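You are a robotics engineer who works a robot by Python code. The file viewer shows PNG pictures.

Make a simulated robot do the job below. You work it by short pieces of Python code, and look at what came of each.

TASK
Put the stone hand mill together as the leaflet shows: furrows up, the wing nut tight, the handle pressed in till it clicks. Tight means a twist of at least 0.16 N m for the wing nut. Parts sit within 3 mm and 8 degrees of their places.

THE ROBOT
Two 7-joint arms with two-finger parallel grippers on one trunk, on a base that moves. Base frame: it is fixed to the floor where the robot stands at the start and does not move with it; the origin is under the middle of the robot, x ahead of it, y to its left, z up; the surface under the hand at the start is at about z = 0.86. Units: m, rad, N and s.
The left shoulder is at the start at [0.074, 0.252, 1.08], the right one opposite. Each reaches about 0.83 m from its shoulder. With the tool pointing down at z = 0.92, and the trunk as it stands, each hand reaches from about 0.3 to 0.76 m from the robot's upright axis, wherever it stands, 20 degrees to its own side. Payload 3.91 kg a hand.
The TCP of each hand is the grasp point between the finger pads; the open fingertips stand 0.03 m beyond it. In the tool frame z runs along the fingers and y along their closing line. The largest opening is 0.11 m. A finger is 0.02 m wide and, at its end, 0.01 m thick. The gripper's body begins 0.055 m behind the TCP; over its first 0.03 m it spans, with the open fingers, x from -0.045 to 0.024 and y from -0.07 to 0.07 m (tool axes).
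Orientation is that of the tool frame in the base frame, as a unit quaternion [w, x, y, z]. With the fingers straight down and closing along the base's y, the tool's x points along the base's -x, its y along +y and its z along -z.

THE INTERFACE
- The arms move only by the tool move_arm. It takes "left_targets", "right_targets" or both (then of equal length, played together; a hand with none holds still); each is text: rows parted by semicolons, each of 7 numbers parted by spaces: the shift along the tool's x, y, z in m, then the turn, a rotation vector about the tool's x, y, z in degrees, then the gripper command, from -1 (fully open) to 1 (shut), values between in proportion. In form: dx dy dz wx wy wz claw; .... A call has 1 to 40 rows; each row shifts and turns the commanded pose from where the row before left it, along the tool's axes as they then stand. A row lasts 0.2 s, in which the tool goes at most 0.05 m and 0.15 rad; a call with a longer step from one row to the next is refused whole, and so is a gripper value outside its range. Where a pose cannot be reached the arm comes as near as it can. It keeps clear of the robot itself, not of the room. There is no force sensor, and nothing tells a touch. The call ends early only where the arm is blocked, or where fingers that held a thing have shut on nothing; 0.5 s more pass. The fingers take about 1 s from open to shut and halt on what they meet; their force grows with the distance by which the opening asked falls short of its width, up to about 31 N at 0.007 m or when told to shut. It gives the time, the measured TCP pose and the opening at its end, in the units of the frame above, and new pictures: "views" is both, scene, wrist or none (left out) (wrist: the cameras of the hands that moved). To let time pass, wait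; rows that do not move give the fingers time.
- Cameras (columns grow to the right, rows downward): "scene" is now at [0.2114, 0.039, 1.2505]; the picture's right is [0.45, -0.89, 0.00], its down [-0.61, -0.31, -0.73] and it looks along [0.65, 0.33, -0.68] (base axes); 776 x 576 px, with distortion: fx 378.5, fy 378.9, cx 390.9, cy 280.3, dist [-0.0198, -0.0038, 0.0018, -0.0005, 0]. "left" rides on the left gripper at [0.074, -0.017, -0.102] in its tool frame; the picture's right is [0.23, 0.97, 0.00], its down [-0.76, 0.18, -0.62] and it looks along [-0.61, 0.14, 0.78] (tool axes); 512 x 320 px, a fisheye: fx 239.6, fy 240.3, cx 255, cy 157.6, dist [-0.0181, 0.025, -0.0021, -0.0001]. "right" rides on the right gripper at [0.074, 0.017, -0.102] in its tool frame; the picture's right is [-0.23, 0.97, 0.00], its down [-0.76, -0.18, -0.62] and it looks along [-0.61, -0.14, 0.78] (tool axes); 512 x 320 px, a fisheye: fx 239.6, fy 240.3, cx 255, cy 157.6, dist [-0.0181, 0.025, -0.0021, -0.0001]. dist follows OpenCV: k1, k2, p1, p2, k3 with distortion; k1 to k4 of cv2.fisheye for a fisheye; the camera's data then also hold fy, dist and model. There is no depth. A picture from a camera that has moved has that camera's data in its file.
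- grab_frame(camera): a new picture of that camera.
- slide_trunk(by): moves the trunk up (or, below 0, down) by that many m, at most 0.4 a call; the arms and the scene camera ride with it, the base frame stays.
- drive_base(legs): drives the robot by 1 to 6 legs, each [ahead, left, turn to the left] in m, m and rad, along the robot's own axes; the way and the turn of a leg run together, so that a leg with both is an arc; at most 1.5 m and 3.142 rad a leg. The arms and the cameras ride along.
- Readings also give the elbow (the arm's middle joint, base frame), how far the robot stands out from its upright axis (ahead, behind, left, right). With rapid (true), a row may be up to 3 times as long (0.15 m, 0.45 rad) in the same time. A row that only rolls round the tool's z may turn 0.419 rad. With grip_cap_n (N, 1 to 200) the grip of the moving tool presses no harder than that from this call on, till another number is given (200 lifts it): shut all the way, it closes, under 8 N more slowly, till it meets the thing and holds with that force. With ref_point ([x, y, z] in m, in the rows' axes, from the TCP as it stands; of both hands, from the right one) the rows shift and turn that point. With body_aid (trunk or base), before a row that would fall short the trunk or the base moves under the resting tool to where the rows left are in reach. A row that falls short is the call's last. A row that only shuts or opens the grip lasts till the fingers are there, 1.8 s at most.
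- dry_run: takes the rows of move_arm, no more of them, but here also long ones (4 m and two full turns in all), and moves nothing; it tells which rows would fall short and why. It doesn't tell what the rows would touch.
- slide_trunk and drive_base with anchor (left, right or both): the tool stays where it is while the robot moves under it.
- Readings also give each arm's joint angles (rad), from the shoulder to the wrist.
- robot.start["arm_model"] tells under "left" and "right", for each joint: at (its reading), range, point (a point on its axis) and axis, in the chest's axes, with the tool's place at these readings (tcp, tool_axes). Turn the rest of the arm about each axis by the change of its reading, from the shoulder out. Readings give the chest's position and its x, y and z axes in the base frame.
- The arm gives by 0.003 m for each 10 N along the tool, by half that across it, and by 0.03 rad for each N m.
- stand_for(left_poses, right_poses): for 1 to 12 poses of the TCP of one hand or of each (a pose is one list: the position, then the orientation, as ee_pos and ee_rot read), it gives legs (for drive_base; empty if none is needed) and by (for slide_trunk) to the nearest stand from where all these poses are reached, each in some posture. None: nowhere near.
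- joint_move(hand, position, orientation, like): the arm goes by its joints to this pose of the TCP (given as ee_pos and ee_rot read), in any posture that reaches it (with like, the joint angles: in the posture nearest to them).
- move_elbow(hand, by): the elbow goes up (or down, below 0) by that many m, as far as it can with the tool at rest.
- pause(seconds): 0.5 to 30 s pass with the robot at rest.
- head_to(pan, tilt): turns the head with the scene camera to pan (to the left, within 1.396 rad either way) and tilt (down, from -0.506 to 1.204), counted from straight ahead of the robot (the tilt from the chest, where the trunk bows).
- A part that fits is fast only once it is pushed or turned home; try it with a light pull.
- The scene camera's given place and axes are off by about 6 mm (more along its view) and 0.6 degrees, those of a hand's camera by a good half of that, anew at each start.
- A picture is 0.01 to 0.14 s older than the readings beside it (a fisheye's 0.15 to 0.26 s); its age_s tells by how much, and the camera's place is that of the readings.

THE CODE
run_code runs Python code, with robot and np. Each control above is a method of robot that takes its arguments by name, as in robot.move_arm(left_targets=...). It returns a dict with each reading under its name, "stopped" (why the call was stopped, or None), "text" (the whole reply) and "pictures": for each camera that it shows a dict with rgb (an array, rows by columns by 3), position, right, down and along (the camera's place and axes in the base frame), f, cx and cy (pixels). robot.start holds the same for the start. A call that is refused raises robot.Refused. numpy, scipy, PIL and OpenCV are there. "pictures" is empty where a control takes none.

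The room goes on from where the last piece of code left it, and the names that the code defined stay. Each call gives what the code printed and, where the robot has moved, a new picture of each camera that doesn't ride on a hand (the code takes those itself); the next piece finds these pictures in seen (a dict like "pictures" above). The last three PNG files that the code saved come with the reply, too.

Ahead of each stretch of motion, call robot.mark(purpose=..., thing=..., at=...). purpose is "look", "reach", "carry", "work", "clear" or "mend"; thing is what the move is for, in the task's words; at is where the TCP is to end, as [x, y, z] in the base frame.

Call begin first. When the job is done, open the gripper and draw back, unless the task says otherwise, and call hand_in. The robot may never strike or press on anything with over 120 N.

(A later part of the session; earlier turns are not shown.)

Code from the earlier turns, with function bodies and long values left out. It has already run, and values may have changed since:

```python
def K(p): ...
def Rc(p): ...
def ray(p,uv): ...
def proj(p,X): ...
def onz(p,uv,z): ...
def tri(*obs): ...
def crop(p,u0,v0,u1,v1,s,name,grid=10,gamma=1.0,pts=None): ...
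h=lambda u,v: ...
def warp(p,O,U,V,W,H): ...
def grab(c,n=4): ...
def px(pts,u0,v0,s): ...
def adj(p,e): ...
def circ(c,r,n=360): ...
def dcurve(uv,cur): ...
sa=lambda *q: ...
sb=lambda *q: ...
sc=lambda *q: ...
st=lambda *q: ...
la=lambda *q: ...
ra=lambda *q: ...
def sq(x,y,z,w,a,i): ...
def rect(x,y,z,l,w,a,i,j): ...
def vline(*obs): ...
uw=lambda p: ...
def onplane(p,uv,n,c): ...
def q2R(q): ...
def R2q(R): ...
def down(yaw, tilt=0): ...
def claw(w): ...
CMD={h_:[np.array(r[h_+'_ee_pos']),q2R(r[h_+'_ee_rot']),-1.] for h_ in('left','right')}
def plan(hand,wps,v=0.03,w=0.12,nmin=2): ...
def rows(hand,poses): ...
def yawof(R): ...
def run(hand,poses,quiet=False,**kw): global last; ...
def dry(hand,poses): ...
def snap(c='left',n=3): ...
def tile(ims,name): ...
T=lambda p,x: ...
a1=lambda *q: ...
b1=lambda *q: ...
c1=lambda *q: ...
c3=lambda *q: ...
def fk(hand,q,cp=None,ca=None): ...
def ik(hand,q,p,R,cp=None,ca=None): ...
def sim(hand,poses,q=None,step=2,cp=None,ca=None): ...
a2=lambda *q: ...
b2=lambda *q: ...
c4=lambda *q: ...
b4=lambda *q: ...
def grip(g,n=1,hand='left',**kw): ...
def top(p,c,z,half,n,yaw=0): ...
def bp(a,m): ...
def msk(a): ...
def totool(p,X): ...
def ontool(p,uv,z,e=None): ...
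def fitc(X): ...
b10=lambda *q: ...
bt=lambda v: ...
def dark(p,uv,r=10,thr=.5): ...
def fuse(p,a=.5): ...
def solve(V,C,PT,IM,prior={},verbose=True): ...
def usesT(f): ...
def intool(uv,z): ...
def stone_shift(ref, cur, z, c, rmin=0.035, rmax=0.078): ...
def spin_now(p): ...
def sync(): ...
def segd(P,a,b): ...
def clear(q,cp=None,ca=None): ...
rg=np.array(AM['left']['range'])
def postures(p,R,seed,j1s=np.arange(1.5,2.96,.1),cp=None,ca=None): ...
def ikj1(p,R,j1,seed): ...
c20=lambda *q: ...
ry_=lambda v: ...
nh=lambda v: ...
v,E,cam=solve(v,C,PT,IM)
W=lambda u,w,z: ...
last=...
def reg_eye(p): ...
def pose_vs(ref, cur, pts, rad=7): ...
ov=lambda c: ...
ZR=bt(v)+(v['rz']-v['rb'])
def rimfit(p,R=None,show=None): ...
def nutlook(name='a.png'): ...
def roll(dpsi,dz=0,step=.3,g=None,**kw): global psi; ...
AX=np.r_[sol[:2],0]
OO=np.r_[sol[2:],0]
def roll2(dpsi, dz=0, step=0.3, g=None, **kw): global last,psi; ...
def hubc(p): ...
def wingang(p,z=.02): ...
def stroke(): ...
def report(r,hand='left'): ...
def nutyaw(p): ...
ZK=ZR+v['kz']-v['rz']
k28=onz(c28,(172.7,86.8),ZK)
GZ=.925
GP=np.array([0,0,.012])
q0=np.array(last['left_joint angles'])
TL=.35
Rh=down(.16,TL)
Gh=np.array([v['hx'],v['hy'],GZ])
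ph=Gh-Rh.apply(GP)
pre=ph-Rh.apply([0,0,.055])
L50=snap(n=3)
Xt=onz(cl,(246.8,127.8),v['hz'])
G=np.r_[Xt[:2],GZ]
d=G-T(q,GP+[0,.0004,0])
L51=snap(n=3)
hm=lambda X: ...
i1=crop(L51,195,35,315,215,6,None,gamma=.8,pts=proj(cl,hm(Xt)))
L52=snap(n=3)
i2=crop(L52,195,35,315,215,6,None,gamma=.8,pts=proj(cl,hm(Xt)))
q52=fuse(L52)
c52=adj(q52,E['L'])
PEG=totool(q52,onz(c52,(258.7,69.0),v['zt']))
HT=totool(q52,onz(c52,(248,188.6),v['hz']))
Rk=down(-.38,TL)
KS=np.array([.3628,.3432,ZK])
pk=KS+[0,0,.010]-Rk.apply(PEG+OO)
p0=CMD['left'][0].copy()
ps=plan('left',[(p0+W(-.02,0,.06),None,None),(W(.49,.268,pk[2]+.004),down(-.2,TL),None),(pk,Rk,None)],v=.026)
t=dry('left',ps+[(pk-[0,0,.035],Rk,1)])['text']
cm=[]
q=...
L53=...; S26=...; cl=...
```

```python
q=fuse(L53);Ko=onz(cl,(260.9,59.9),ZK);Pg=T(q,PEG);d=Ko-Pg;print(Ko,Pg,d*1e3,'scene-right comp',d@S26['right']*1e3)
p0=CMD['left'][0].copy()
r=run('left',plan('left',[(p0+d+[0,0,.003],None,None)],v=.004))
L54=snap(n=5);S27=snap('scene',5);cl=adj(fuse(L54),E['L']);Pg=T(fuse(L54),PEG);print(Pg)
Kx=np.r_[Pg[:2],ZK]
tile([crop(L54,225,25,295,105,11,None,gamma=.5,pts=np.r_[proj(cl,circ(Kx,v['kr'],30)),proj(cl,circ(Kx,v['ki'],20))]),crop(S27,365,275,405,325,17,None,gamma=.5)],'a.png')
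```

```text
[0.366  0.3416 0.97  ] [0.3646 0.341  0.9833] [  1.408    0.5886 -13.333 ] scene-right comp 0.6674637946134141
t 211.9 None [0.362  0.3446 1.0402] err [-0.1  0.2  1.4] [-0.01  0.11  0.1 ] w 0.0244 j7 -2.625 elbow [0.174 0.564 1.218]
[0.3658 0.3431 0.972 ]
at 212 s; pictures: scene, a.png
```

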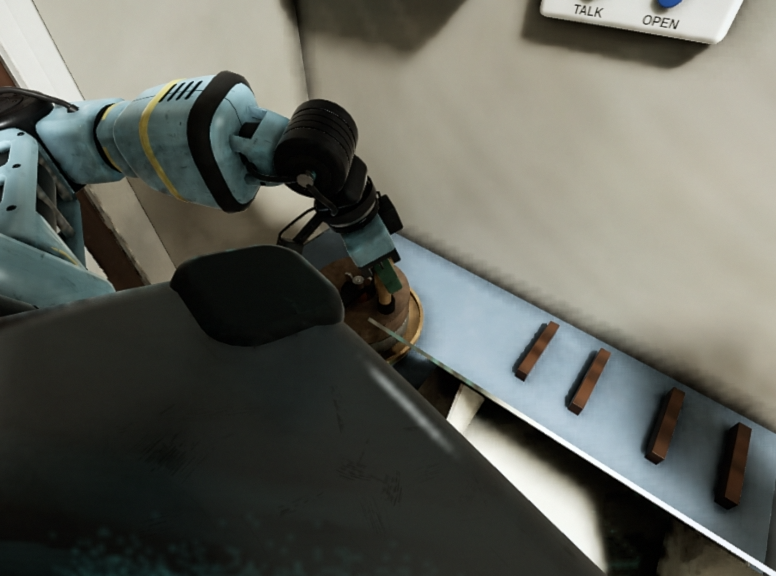

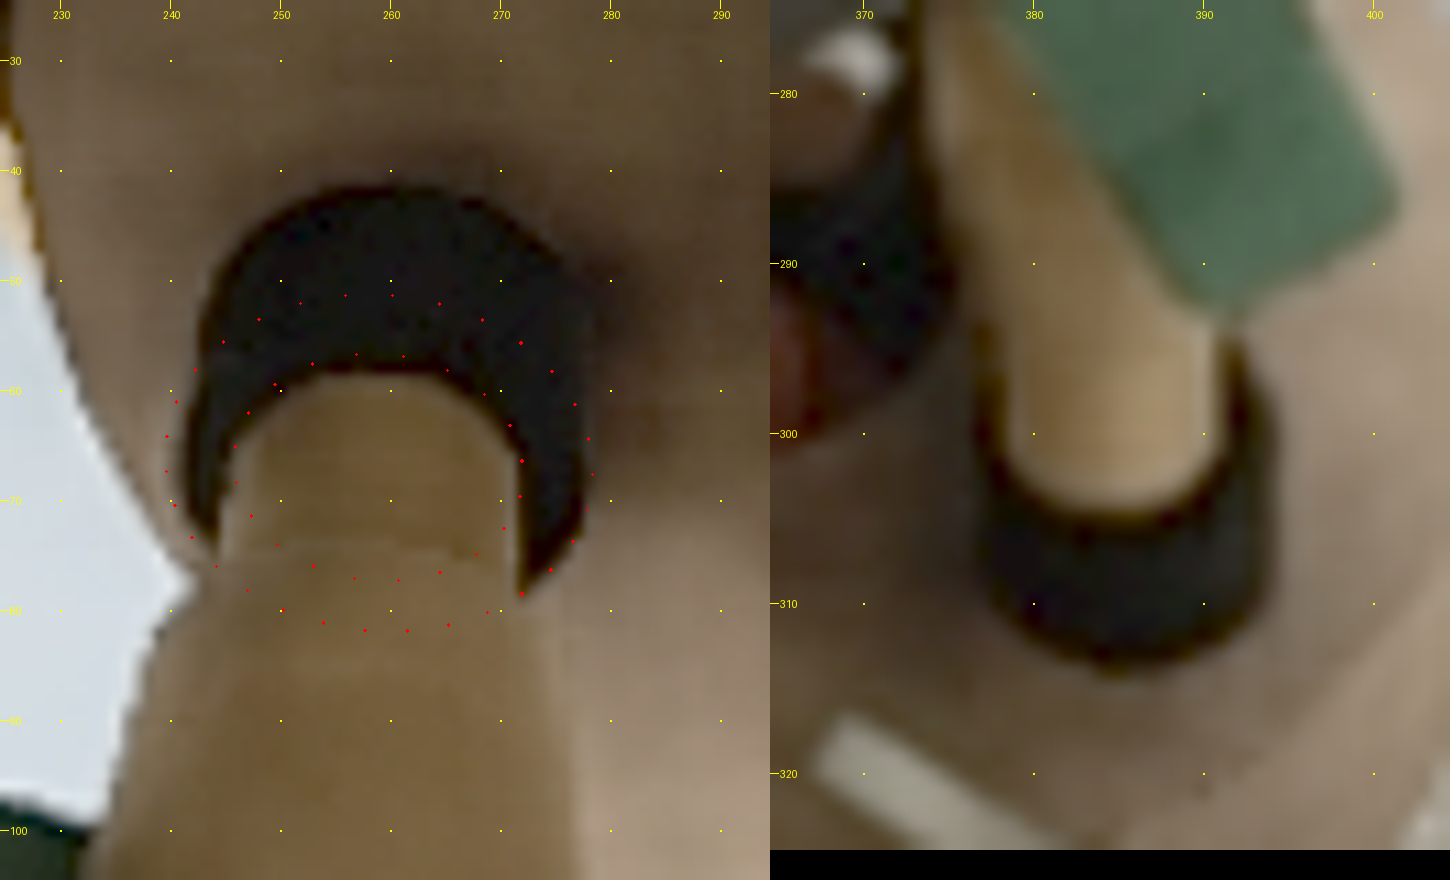

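```python
robot.mark(purpose='work',thing='handle',at=(pk-[0,0,.028]).tolist())
p0=CMD['left'][0].copy();d=Rk.apply([0,.0004,0])+.0008*np.array([np.cos(-.38),np.sin(-.38),0])
r=run('left',plan('left',[(p0+d+[0,0,-.0015],None,None),(p0+d+[0,0,-.013],None,None)],v=.003))
def hlook(name='a.png'):
    p=snap(n=4);s=snap('scene',4);Pg=T(fuse(p),PEG);print('peg',Pg,'depth mm',(ZK-Pg[2])*1e3)
    tile([crop(p,205,25,315,205,5,None,gamma=.5,pts=[(258.7,58.3),(248,182.3),(234,188),(262.5,189)]),crop(s,355,245,415,325,11,None,gamma=.5)],name);return p,s
L55,S28=hlook()
```

```text
t 213.4 None [0.3643 0.3453 1.0275] err [1.3 0.9 1.7] [ 0.06 -0.13  0.13] w 0.0244 j7 -2.62 elbow [0.174 0.563 1.212]
peg [0.3671 0.343  0.9588] depth mm 11.108063424463577
at 213 s; pictures: scene, a.png
```

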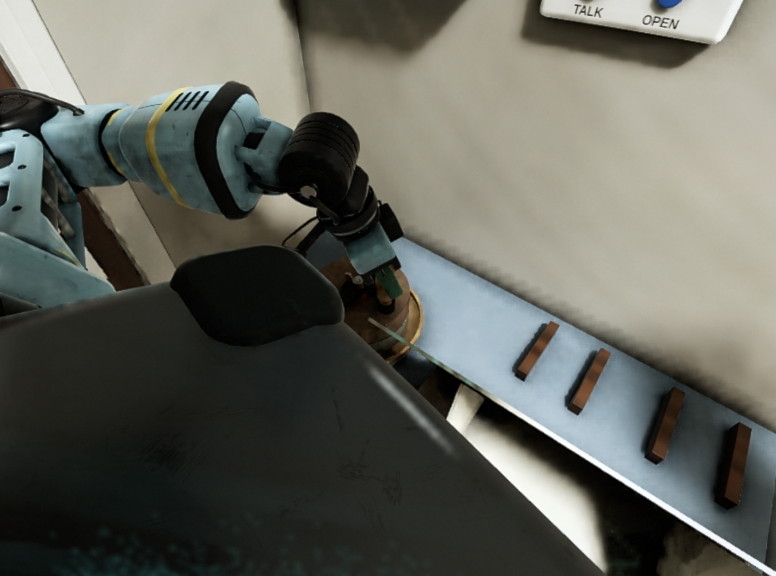

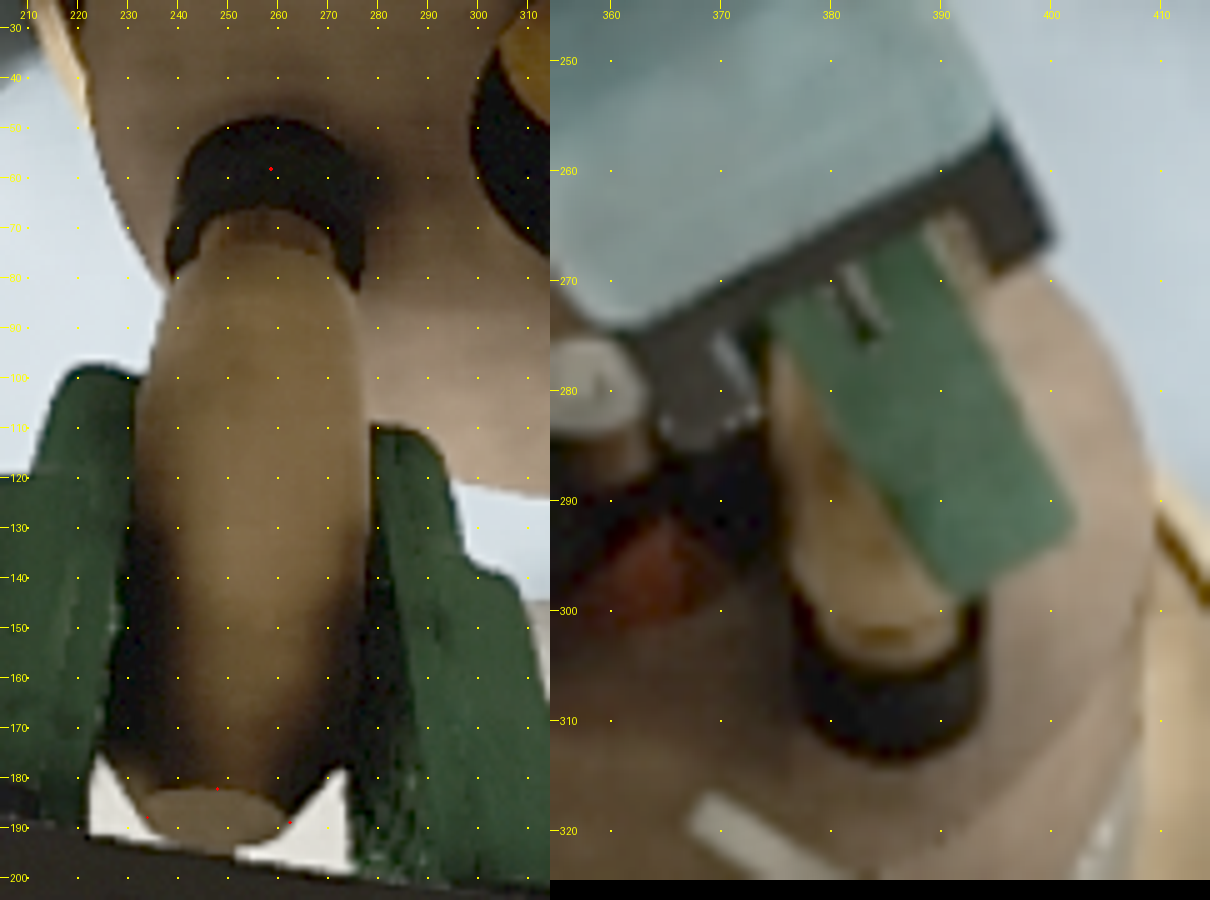

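```python
p0=CMD['left'][0].copy()
r=run('left',plan('left',[(p0+[0,0,-.012],None,None)],v=.003))
L56,S29=hlook()
```

```text
t 214.8 None [0.3633 0.3428 1.0216] err [ 0.3 -1.6  7.8] [ 0.41 -0.31 -0.03] w 0.0244 j7 -2.611 elbow [0.175 0.559 1.214]
peg [0.367  0.3416 0.9531] depth mm 16.80996218537878
at 215 s; pictures: scene, a.png
```

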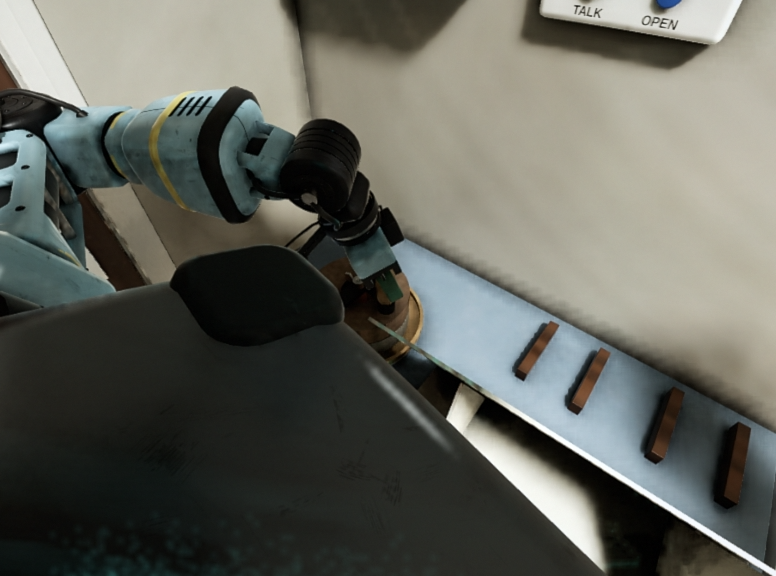

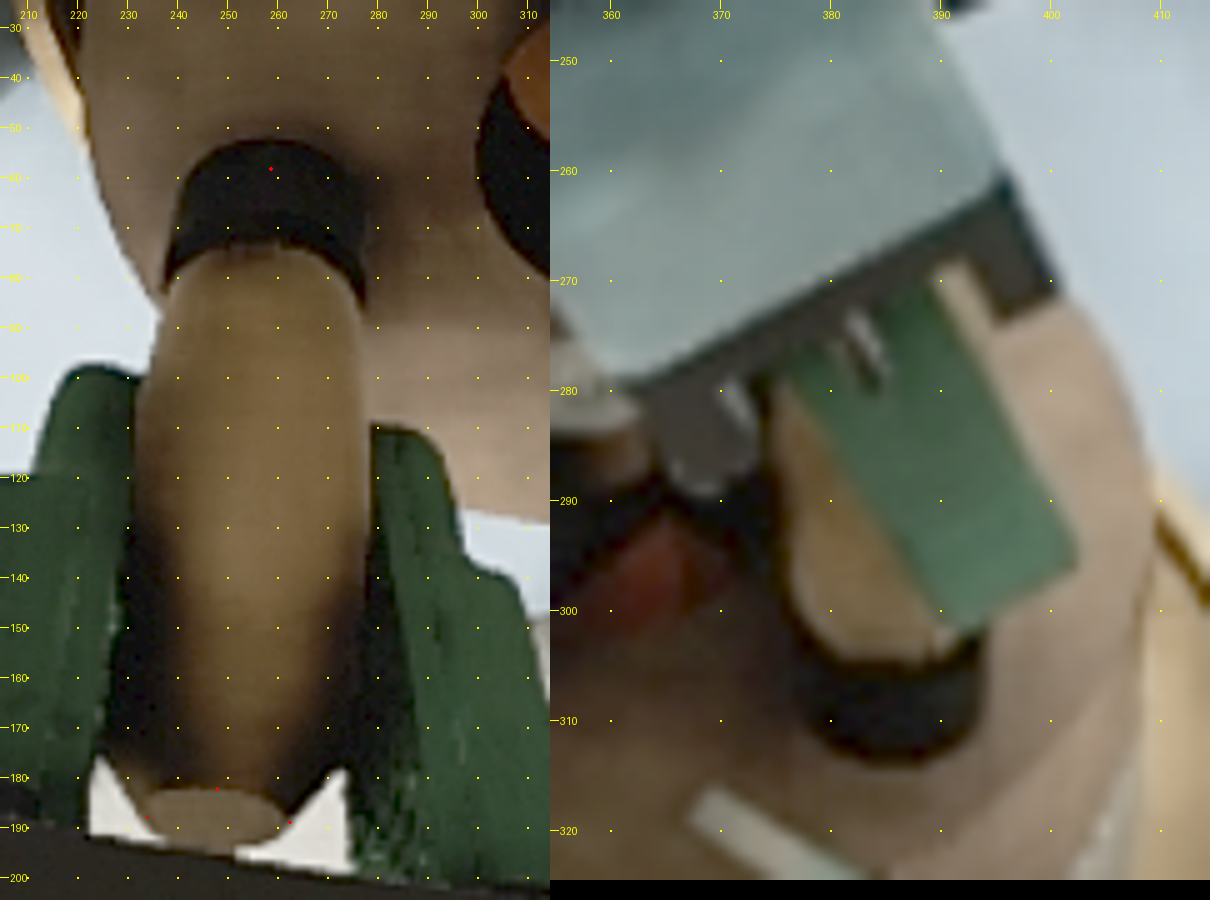

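```python
p0=CMD['left'][0].copy()
r=run('left',plan('left',[(p0+[0,0,-.004],None,None)],v=.002))
L57,S30=hlook('a.png');zs_=r['left_ee_pos'][2]
r=run('left',plan('left',[([p0[0],p0[1],zs_+.0035],None,None)],v=.004))
L58,S31=hlook('b.png')
```

```text
t 215.6 None [0.3636 0.3424 1.0212] err [ 0.6 -2.  11.4] [ 0.34 -0.66 -0.04] w 0.0248 j7 -2.609 elbow [0.173 0.562 1.213]
peg [0.3676 0.341  0.9532] depth mm 16.752321456088183
t 217.0 None [0.3623 0.3437 1.0233] err [-0.7 -0.7 -1.4] [-0.37 -0.05 -0.06] w 0.0248 j7 -2.62 elbow [0.169 0.564 1.213]
peg [0.3665 0.3416 0.955 ] depth mm 14.975785784865803
at 217 s; pictures: scene, a.png, b.png
```

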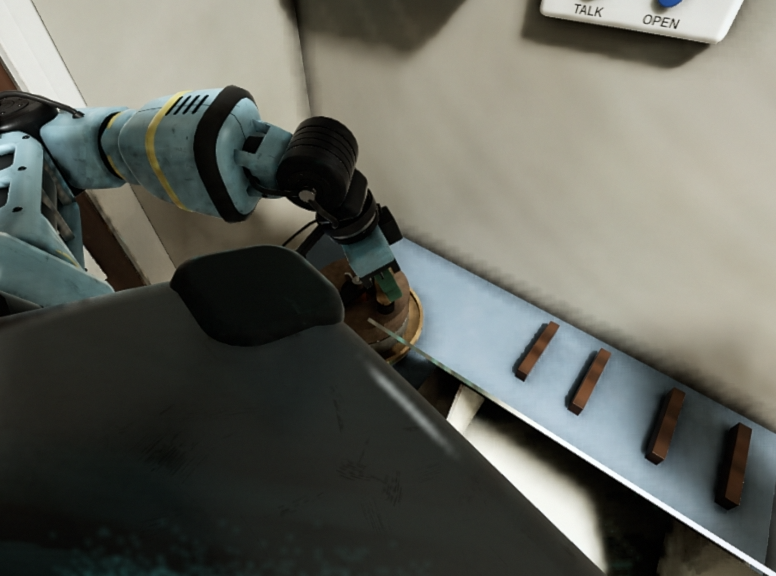

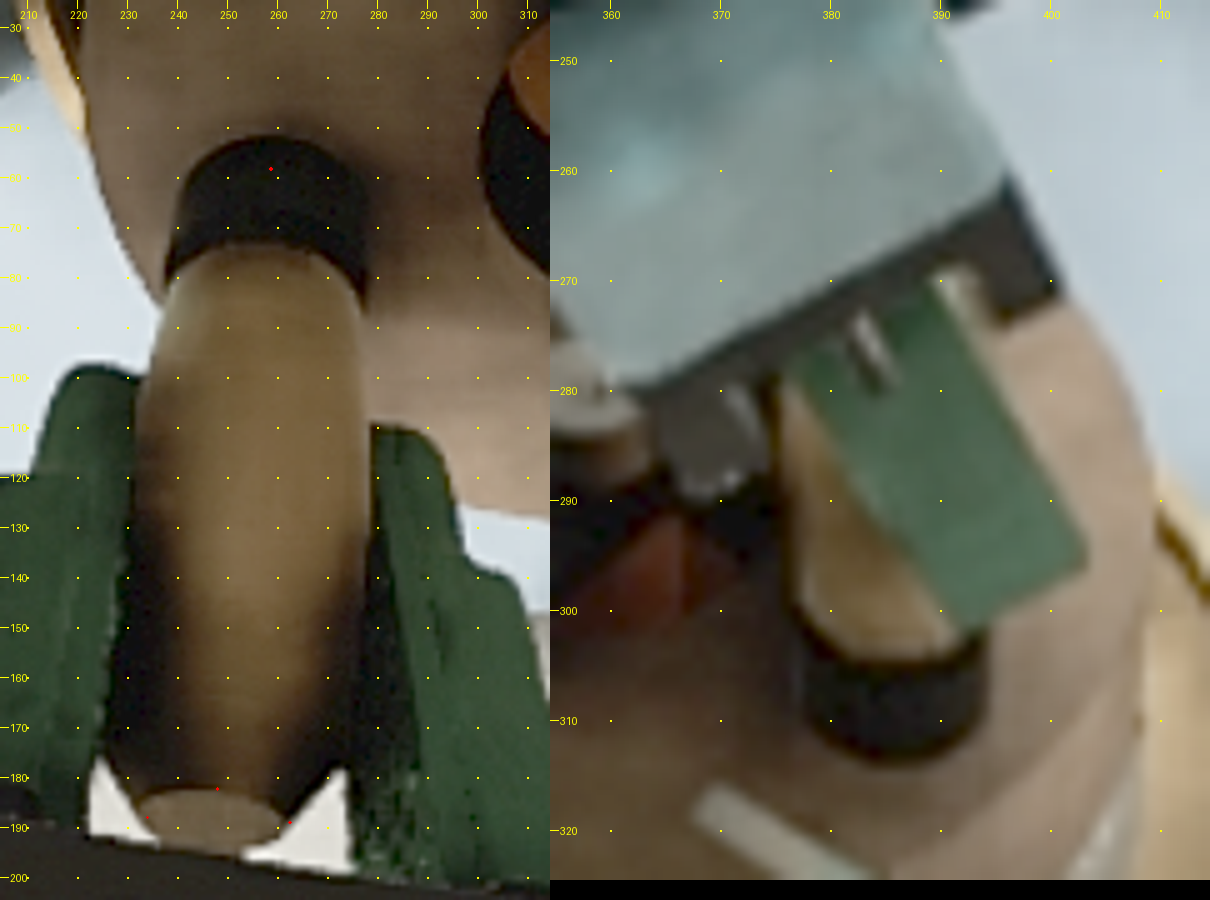

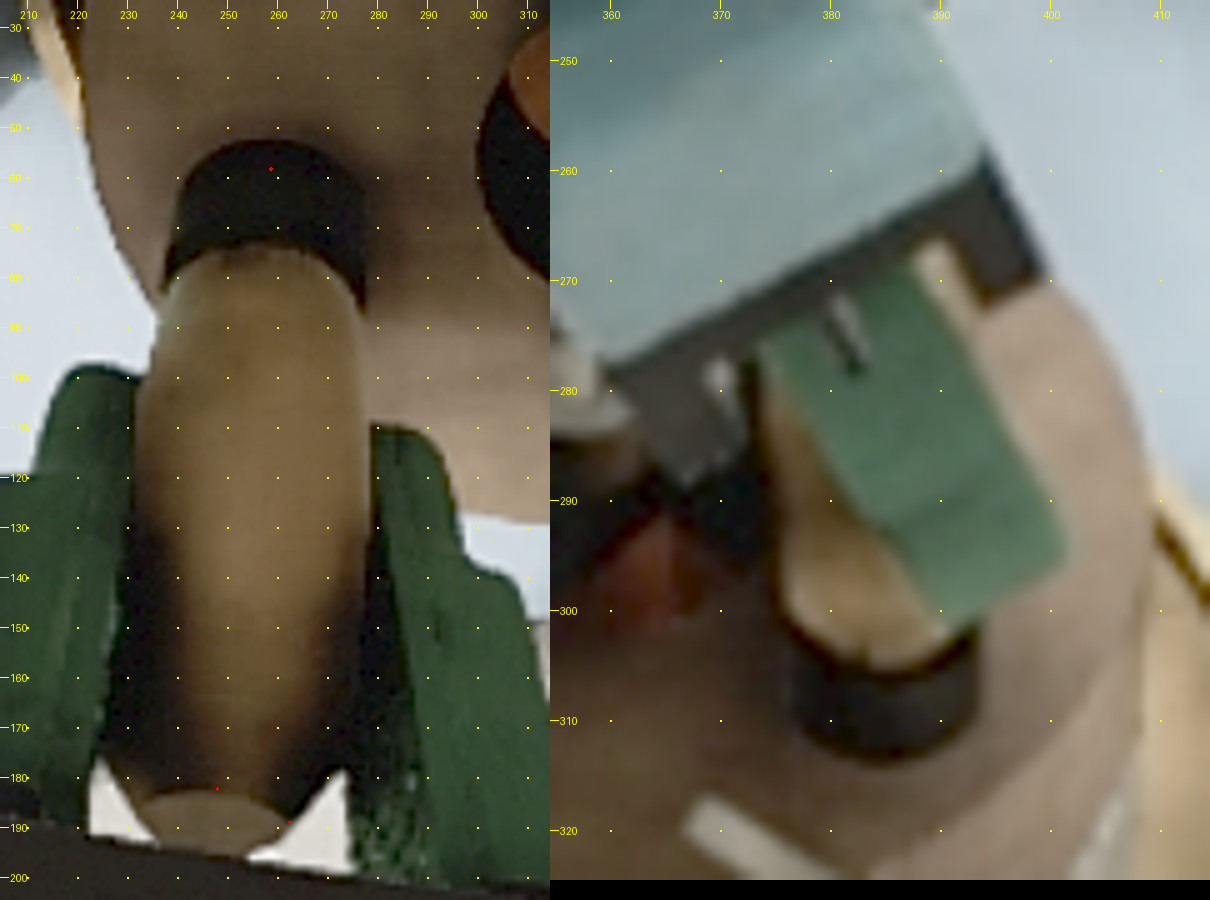

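```python
p0=CMD['left'][0].copy()
r=run('left',plan('left',[(p0+[0,0,.002],None,None)],v=.002))
L59,S32=hlook('b.png')
tile([crop(p,232,42,284,92,7,None,gamma=.45) for p in (L55,L56,L57,L58,L59)],'a.png')
```

```text
t 217.8 None [0.3625 0.3433 1.0283] err [-0.5 -1.1  1.6] [-0.03  0.    0.11] w 0.0248 j7 -2.618 elbow [0.174 0.563 1.213]
peg [0.3661 0.3419 0.9599] depth mm 10.061687809795995
at 218 s; pictures: scene, b.png, a.png
```

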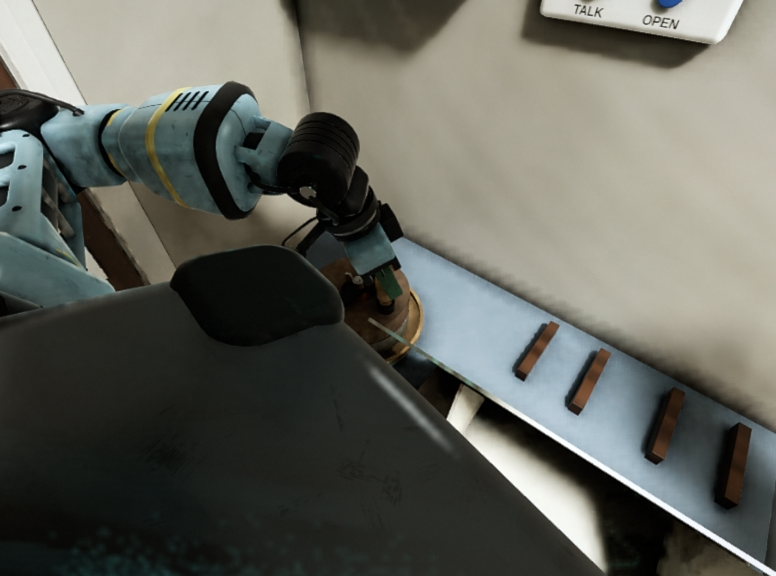

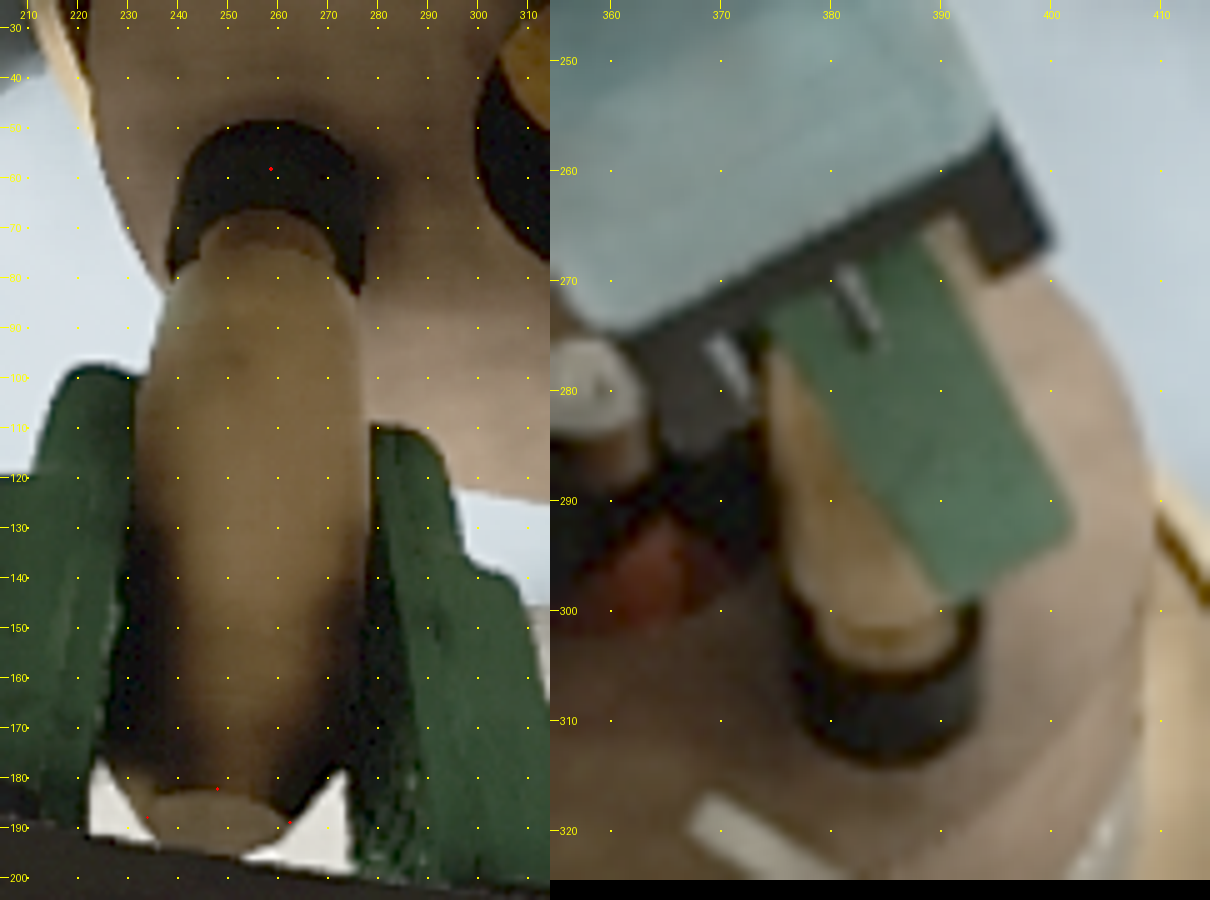

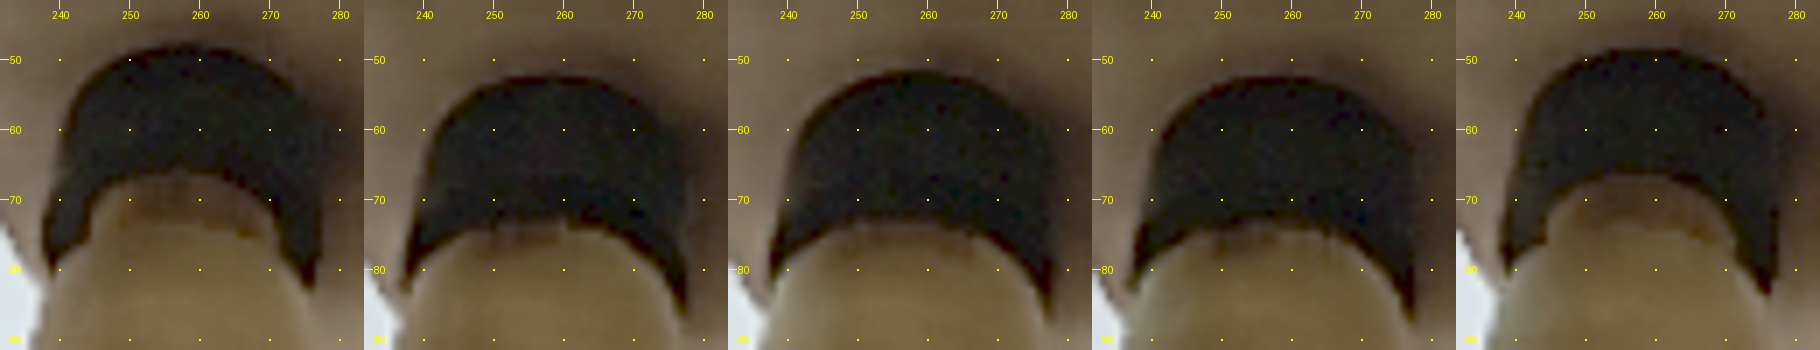

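```python
p0=CMD['left'][0].copy()
robot.mark(purpose='mend',thing='handle',at=[p0[0],p0[1],1.022])
r=run('left',plan('left',[([p0[0],p0[1],1.041],None,None)],v=.005))
r=run('left',plan('left',[([p0[0],p0[1],1.027],None,None)],v=.004))
if r['left_ee_pos'][2]-1.027<.0035:
    robot.mark(purpose='work',thing='handle',at=[p0[0],p0[1],1.022])
    r=run('left',plan('left',[([p0[0],p0[1],1.0105],None,None)],v=.003))
    L60,S33=hlook('b.png')
    r=run('left',plan('left',[([p0[0],p0[1],1.0232],None,None)],v=.003))
    L61,S34=hlook('b.png')
    tile([crop(p,232,42,284,92,7,None,gamma=.45) for p in (L57,L58,L59,L60,L61)],'a.png')
```

```text
t 219.0 None [0.3622 0.3436 1.044 ] err [-0.8 -0.8  3. ] [-0.03  0.    0.11] w 0.0248 j7 -2.627 elbow [0.171 0.564 1.218]
t 220.3 None [0.3617 0.3437 1.0291] err [-1.3 -0.7  2.1] [-0.03  0.    0.11] w 0.0248 j7 -2.62 elbow [0.173 0.561 1.214]
t 221.8 None [0.364  0.3429 1.0219] err [ 1.  -1.5 11.4] [ 0.27 -0.42 -0.07] w 0.0246 j7 -2.613 elbow [0.174 0.567 1.212]
peg [0.3679 0.3414 0.953 ] depth mm 16.931170604094213
t 223.1 None [0.3603 0.3437 1.0219] err [-2.7 -0.7 -1.3] [-0.19 -0.33 -0.03] w 0.0246 j7 -2.618 elbow [0.175 0.565 1.214]
peg [0.3651 0.3413 0.954 ] depth mm 15.990204446603595
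at 223 s; pictures: scene, b.png, a.png
```

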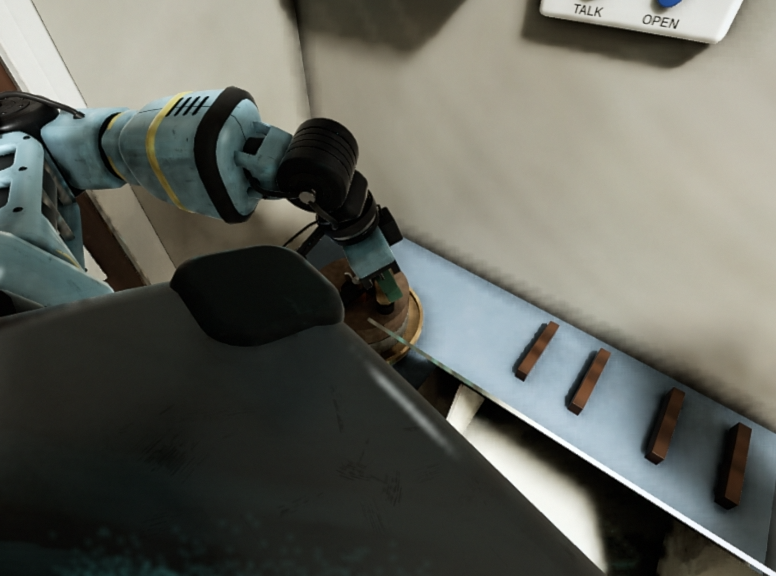

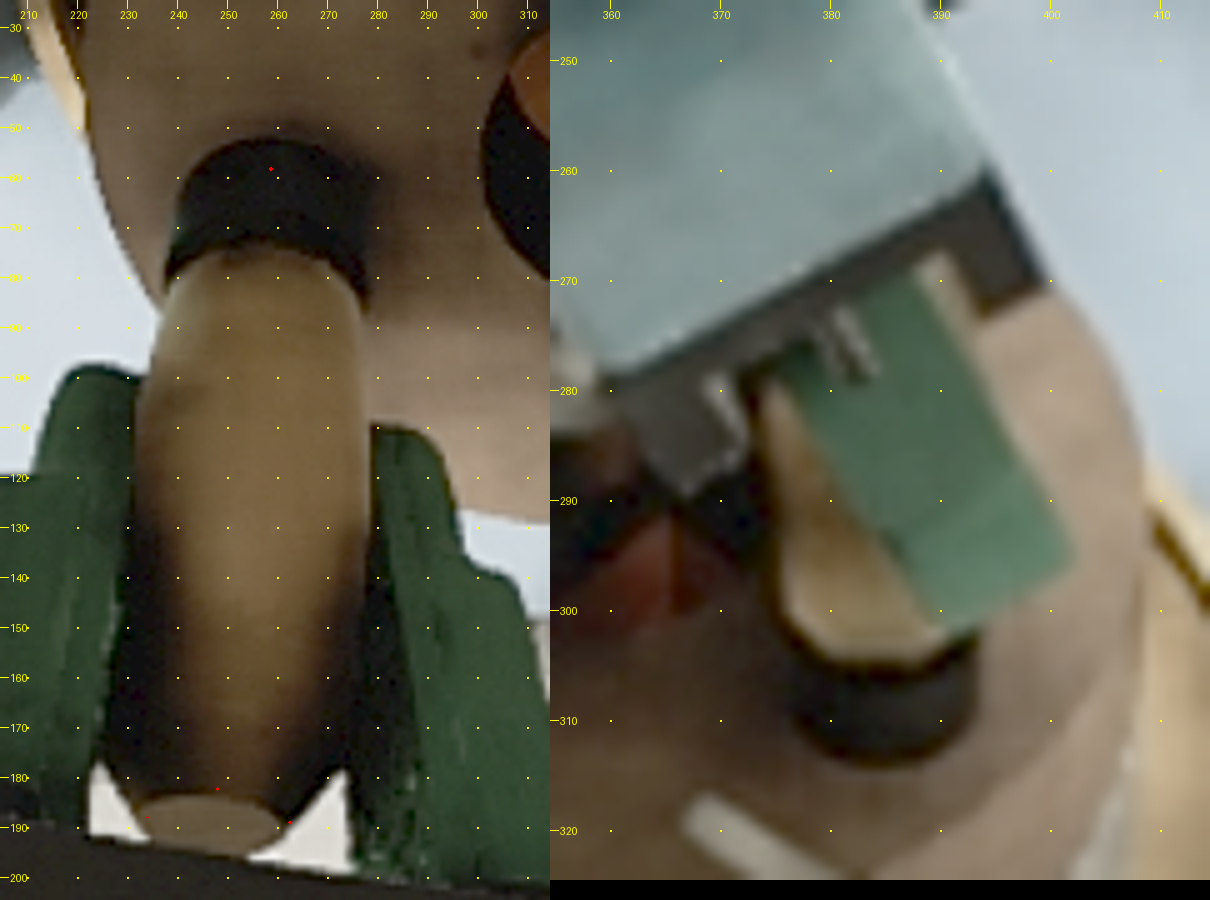

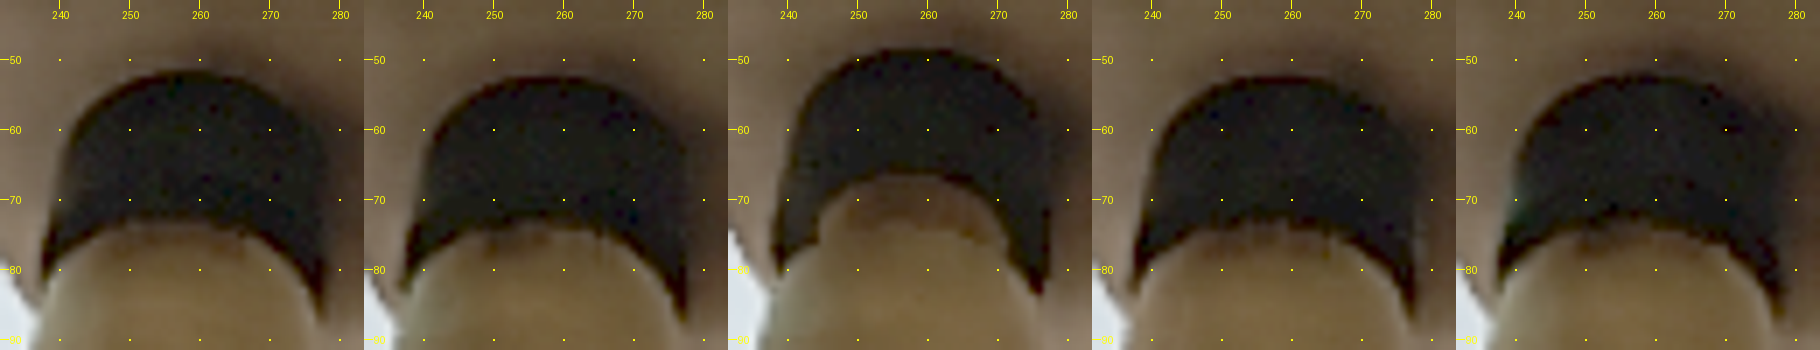

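```python
p0=CMD['left'][0].copy();p0[2]=1.0185
pe=p0+W(-.012,.05,.115)
robot.mark(purpose='clear',thing='handle',at=pe.tolist())
r=run('left',plan('left',[(p0,None,None)],v=.003))
r=grip(claw(.06))
ps=plan('left',[(p0+[0,0,.02]-Rk.apply([0,0,.05]),None,None),(pe,None,claw(.09))],v=.02)
q=last['left_joint angles'];cm=[]
for p,R,g in ps: q,e=ik('left',q,p,R);cm.append(clear(q))
t=dry('left',ps)['text'];print(np.min(cm,0),t)
if t=='every row is in reach' and np.min(cm)>.02:
    r=run('left',ps)
L62=snap(n=4);S35=snap('scene',6)
crop(L62,0,0,512,320,3,'b.png',grid=0,gamma=.6)
cs=adj(S35,E['S'])
crop(S35,310,225,440,380,8,'a.png',grid=0,gamma=.55,pts=proj(cs,np.r_[circ([AX[0],AX[1],ZR],v['rr'],60),circ([AX[0],AX[1],v['tz']],v['tr'],60),circ([KS[0],KS[1],ZK-.017+.0883],.007,16)]))
```

```text
t 223.9 None [0.3602 0.3435 1.0216] err [-2.8 -0.9  3.1] [ 0.03 -0.37  0.  ] w 0.0246 j7 -2.615 elbow [0.174 0.566 1.211]
t 224.7 None [0.3622 0.3432 1.021 ] err [-0.8 -1.2  2.5] [-0.17 -0.2  -0.02] w 0.0596 j7 -2.621 elbow [0.172 0.56  1.212]
[0.044  0.1894] every row is in reach
t 227.1 None [0.3404 0.3925 1.1343] err [-2.7  0.6  0.8] [-0.15 -0.09 -0.02] w 0.0909 j7 -2.817 elbow [0.14  0.572 1.207]
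at 227 s; pictures: scene, b.png, a.png
```

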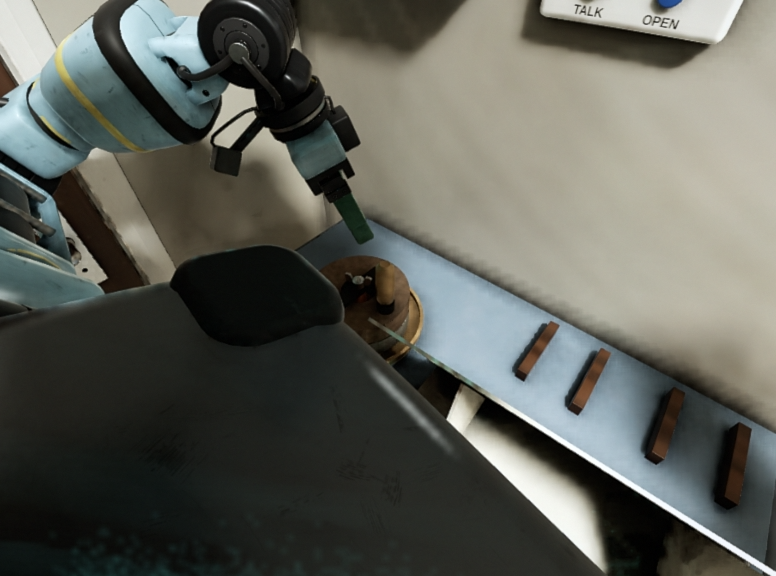

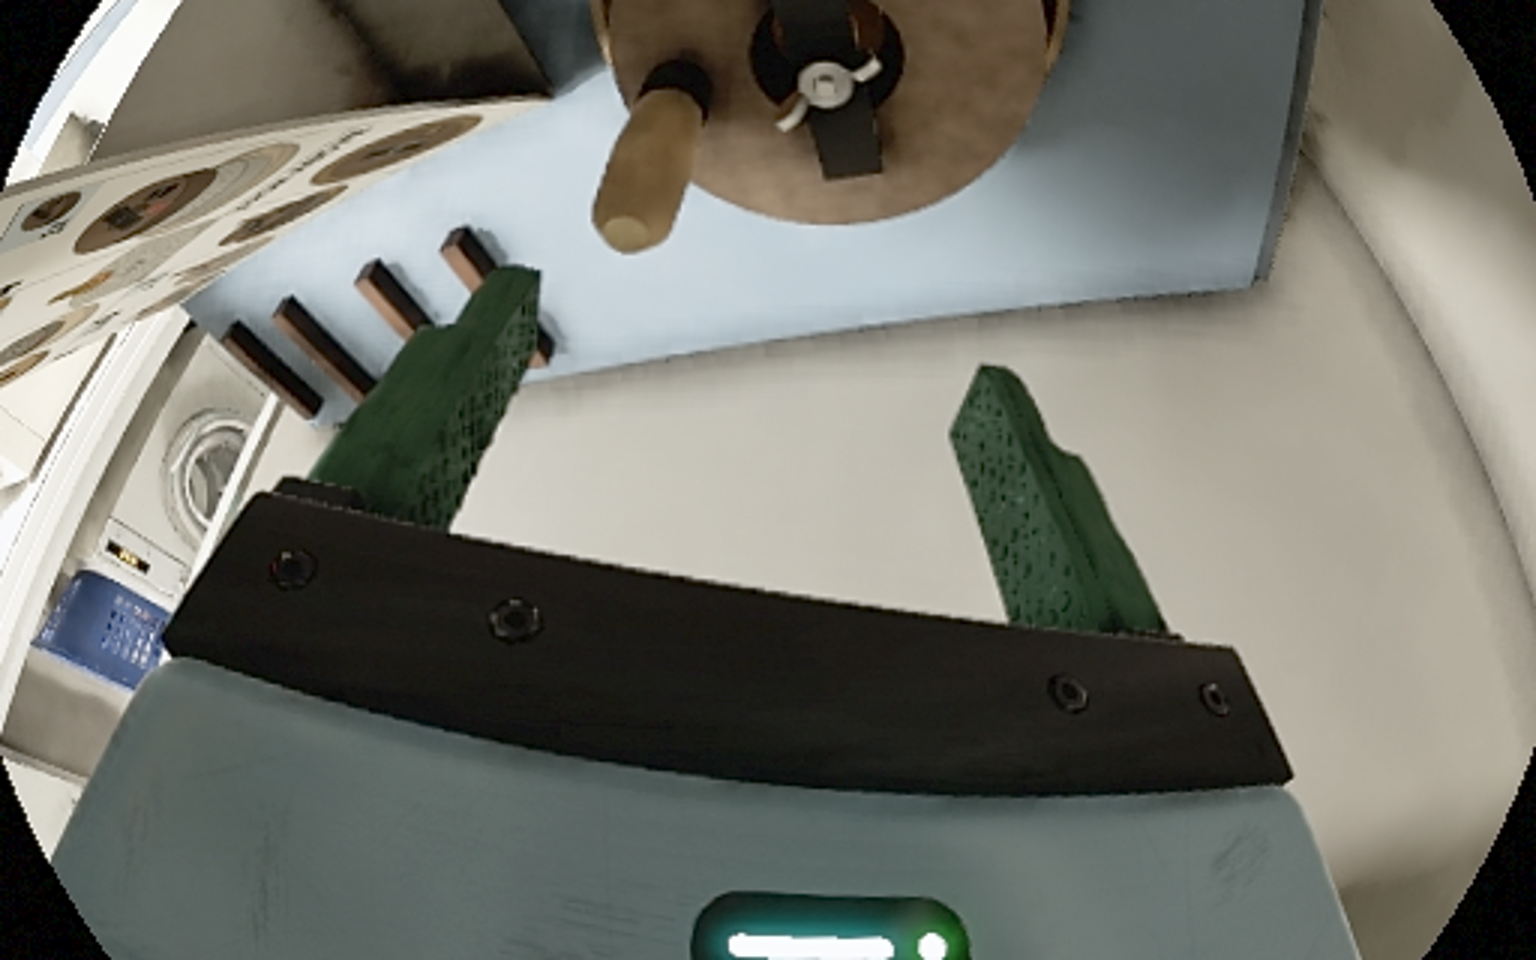

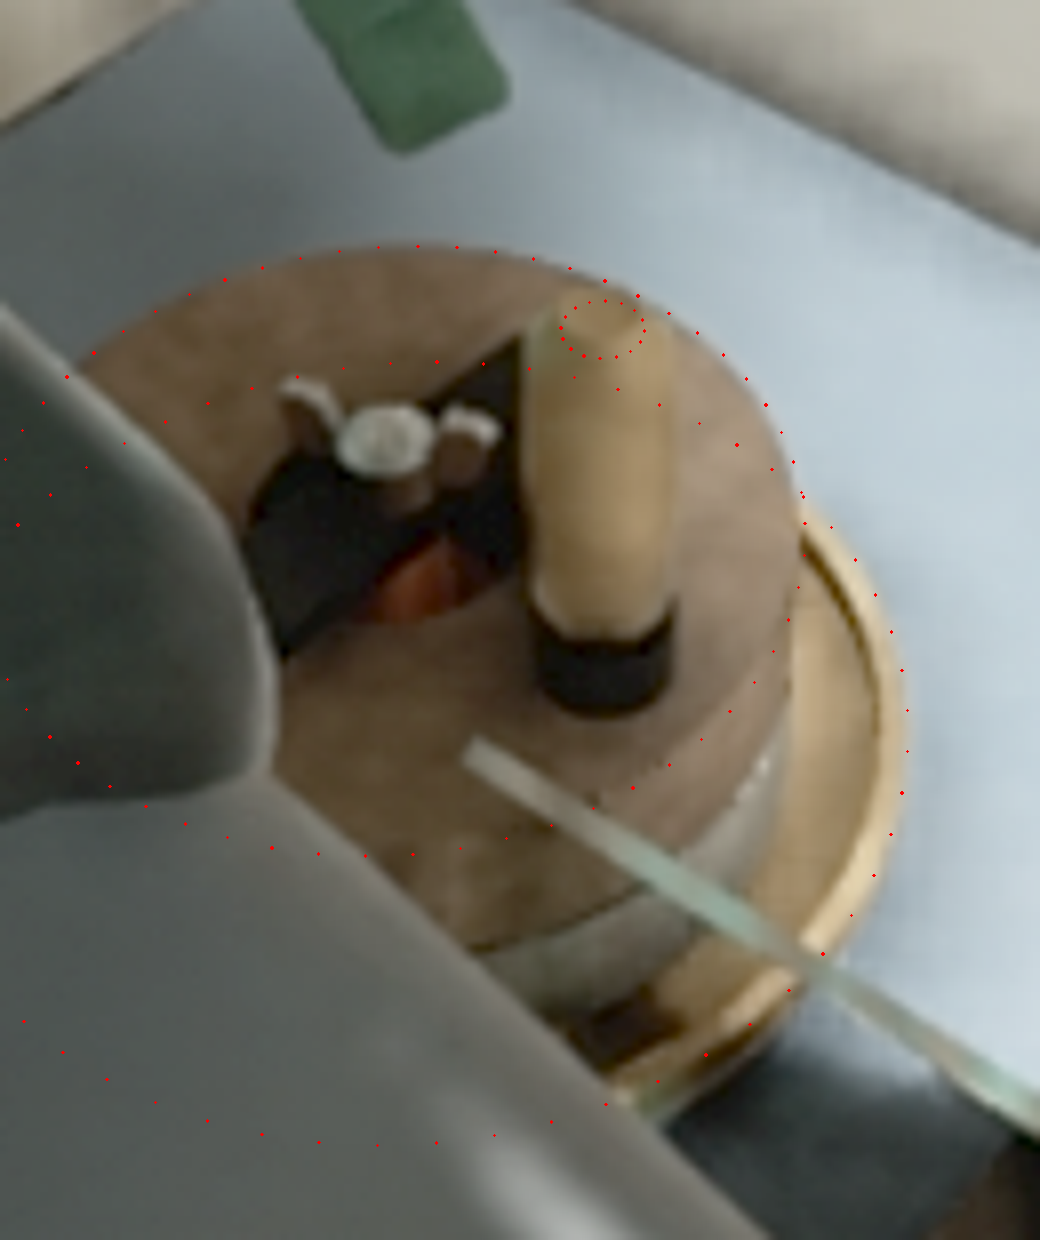

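```python
from PIL import Image
for cam in ("scene","left"):
    r = robot.grab_frame(camera=cam)
    p = r["pictures"][cam]
    im = Image.fromarray(np.asarray(p["rgb"]).astype(np.uint8))
    im = im.resize((im.width*2, im.height*2), Image.LANCZOS)
    im.save(f"final_{cam}.png")
print(r["text"])
```

```text
taken
at 227 s; pictures: final_scene.png, final_left.png
```

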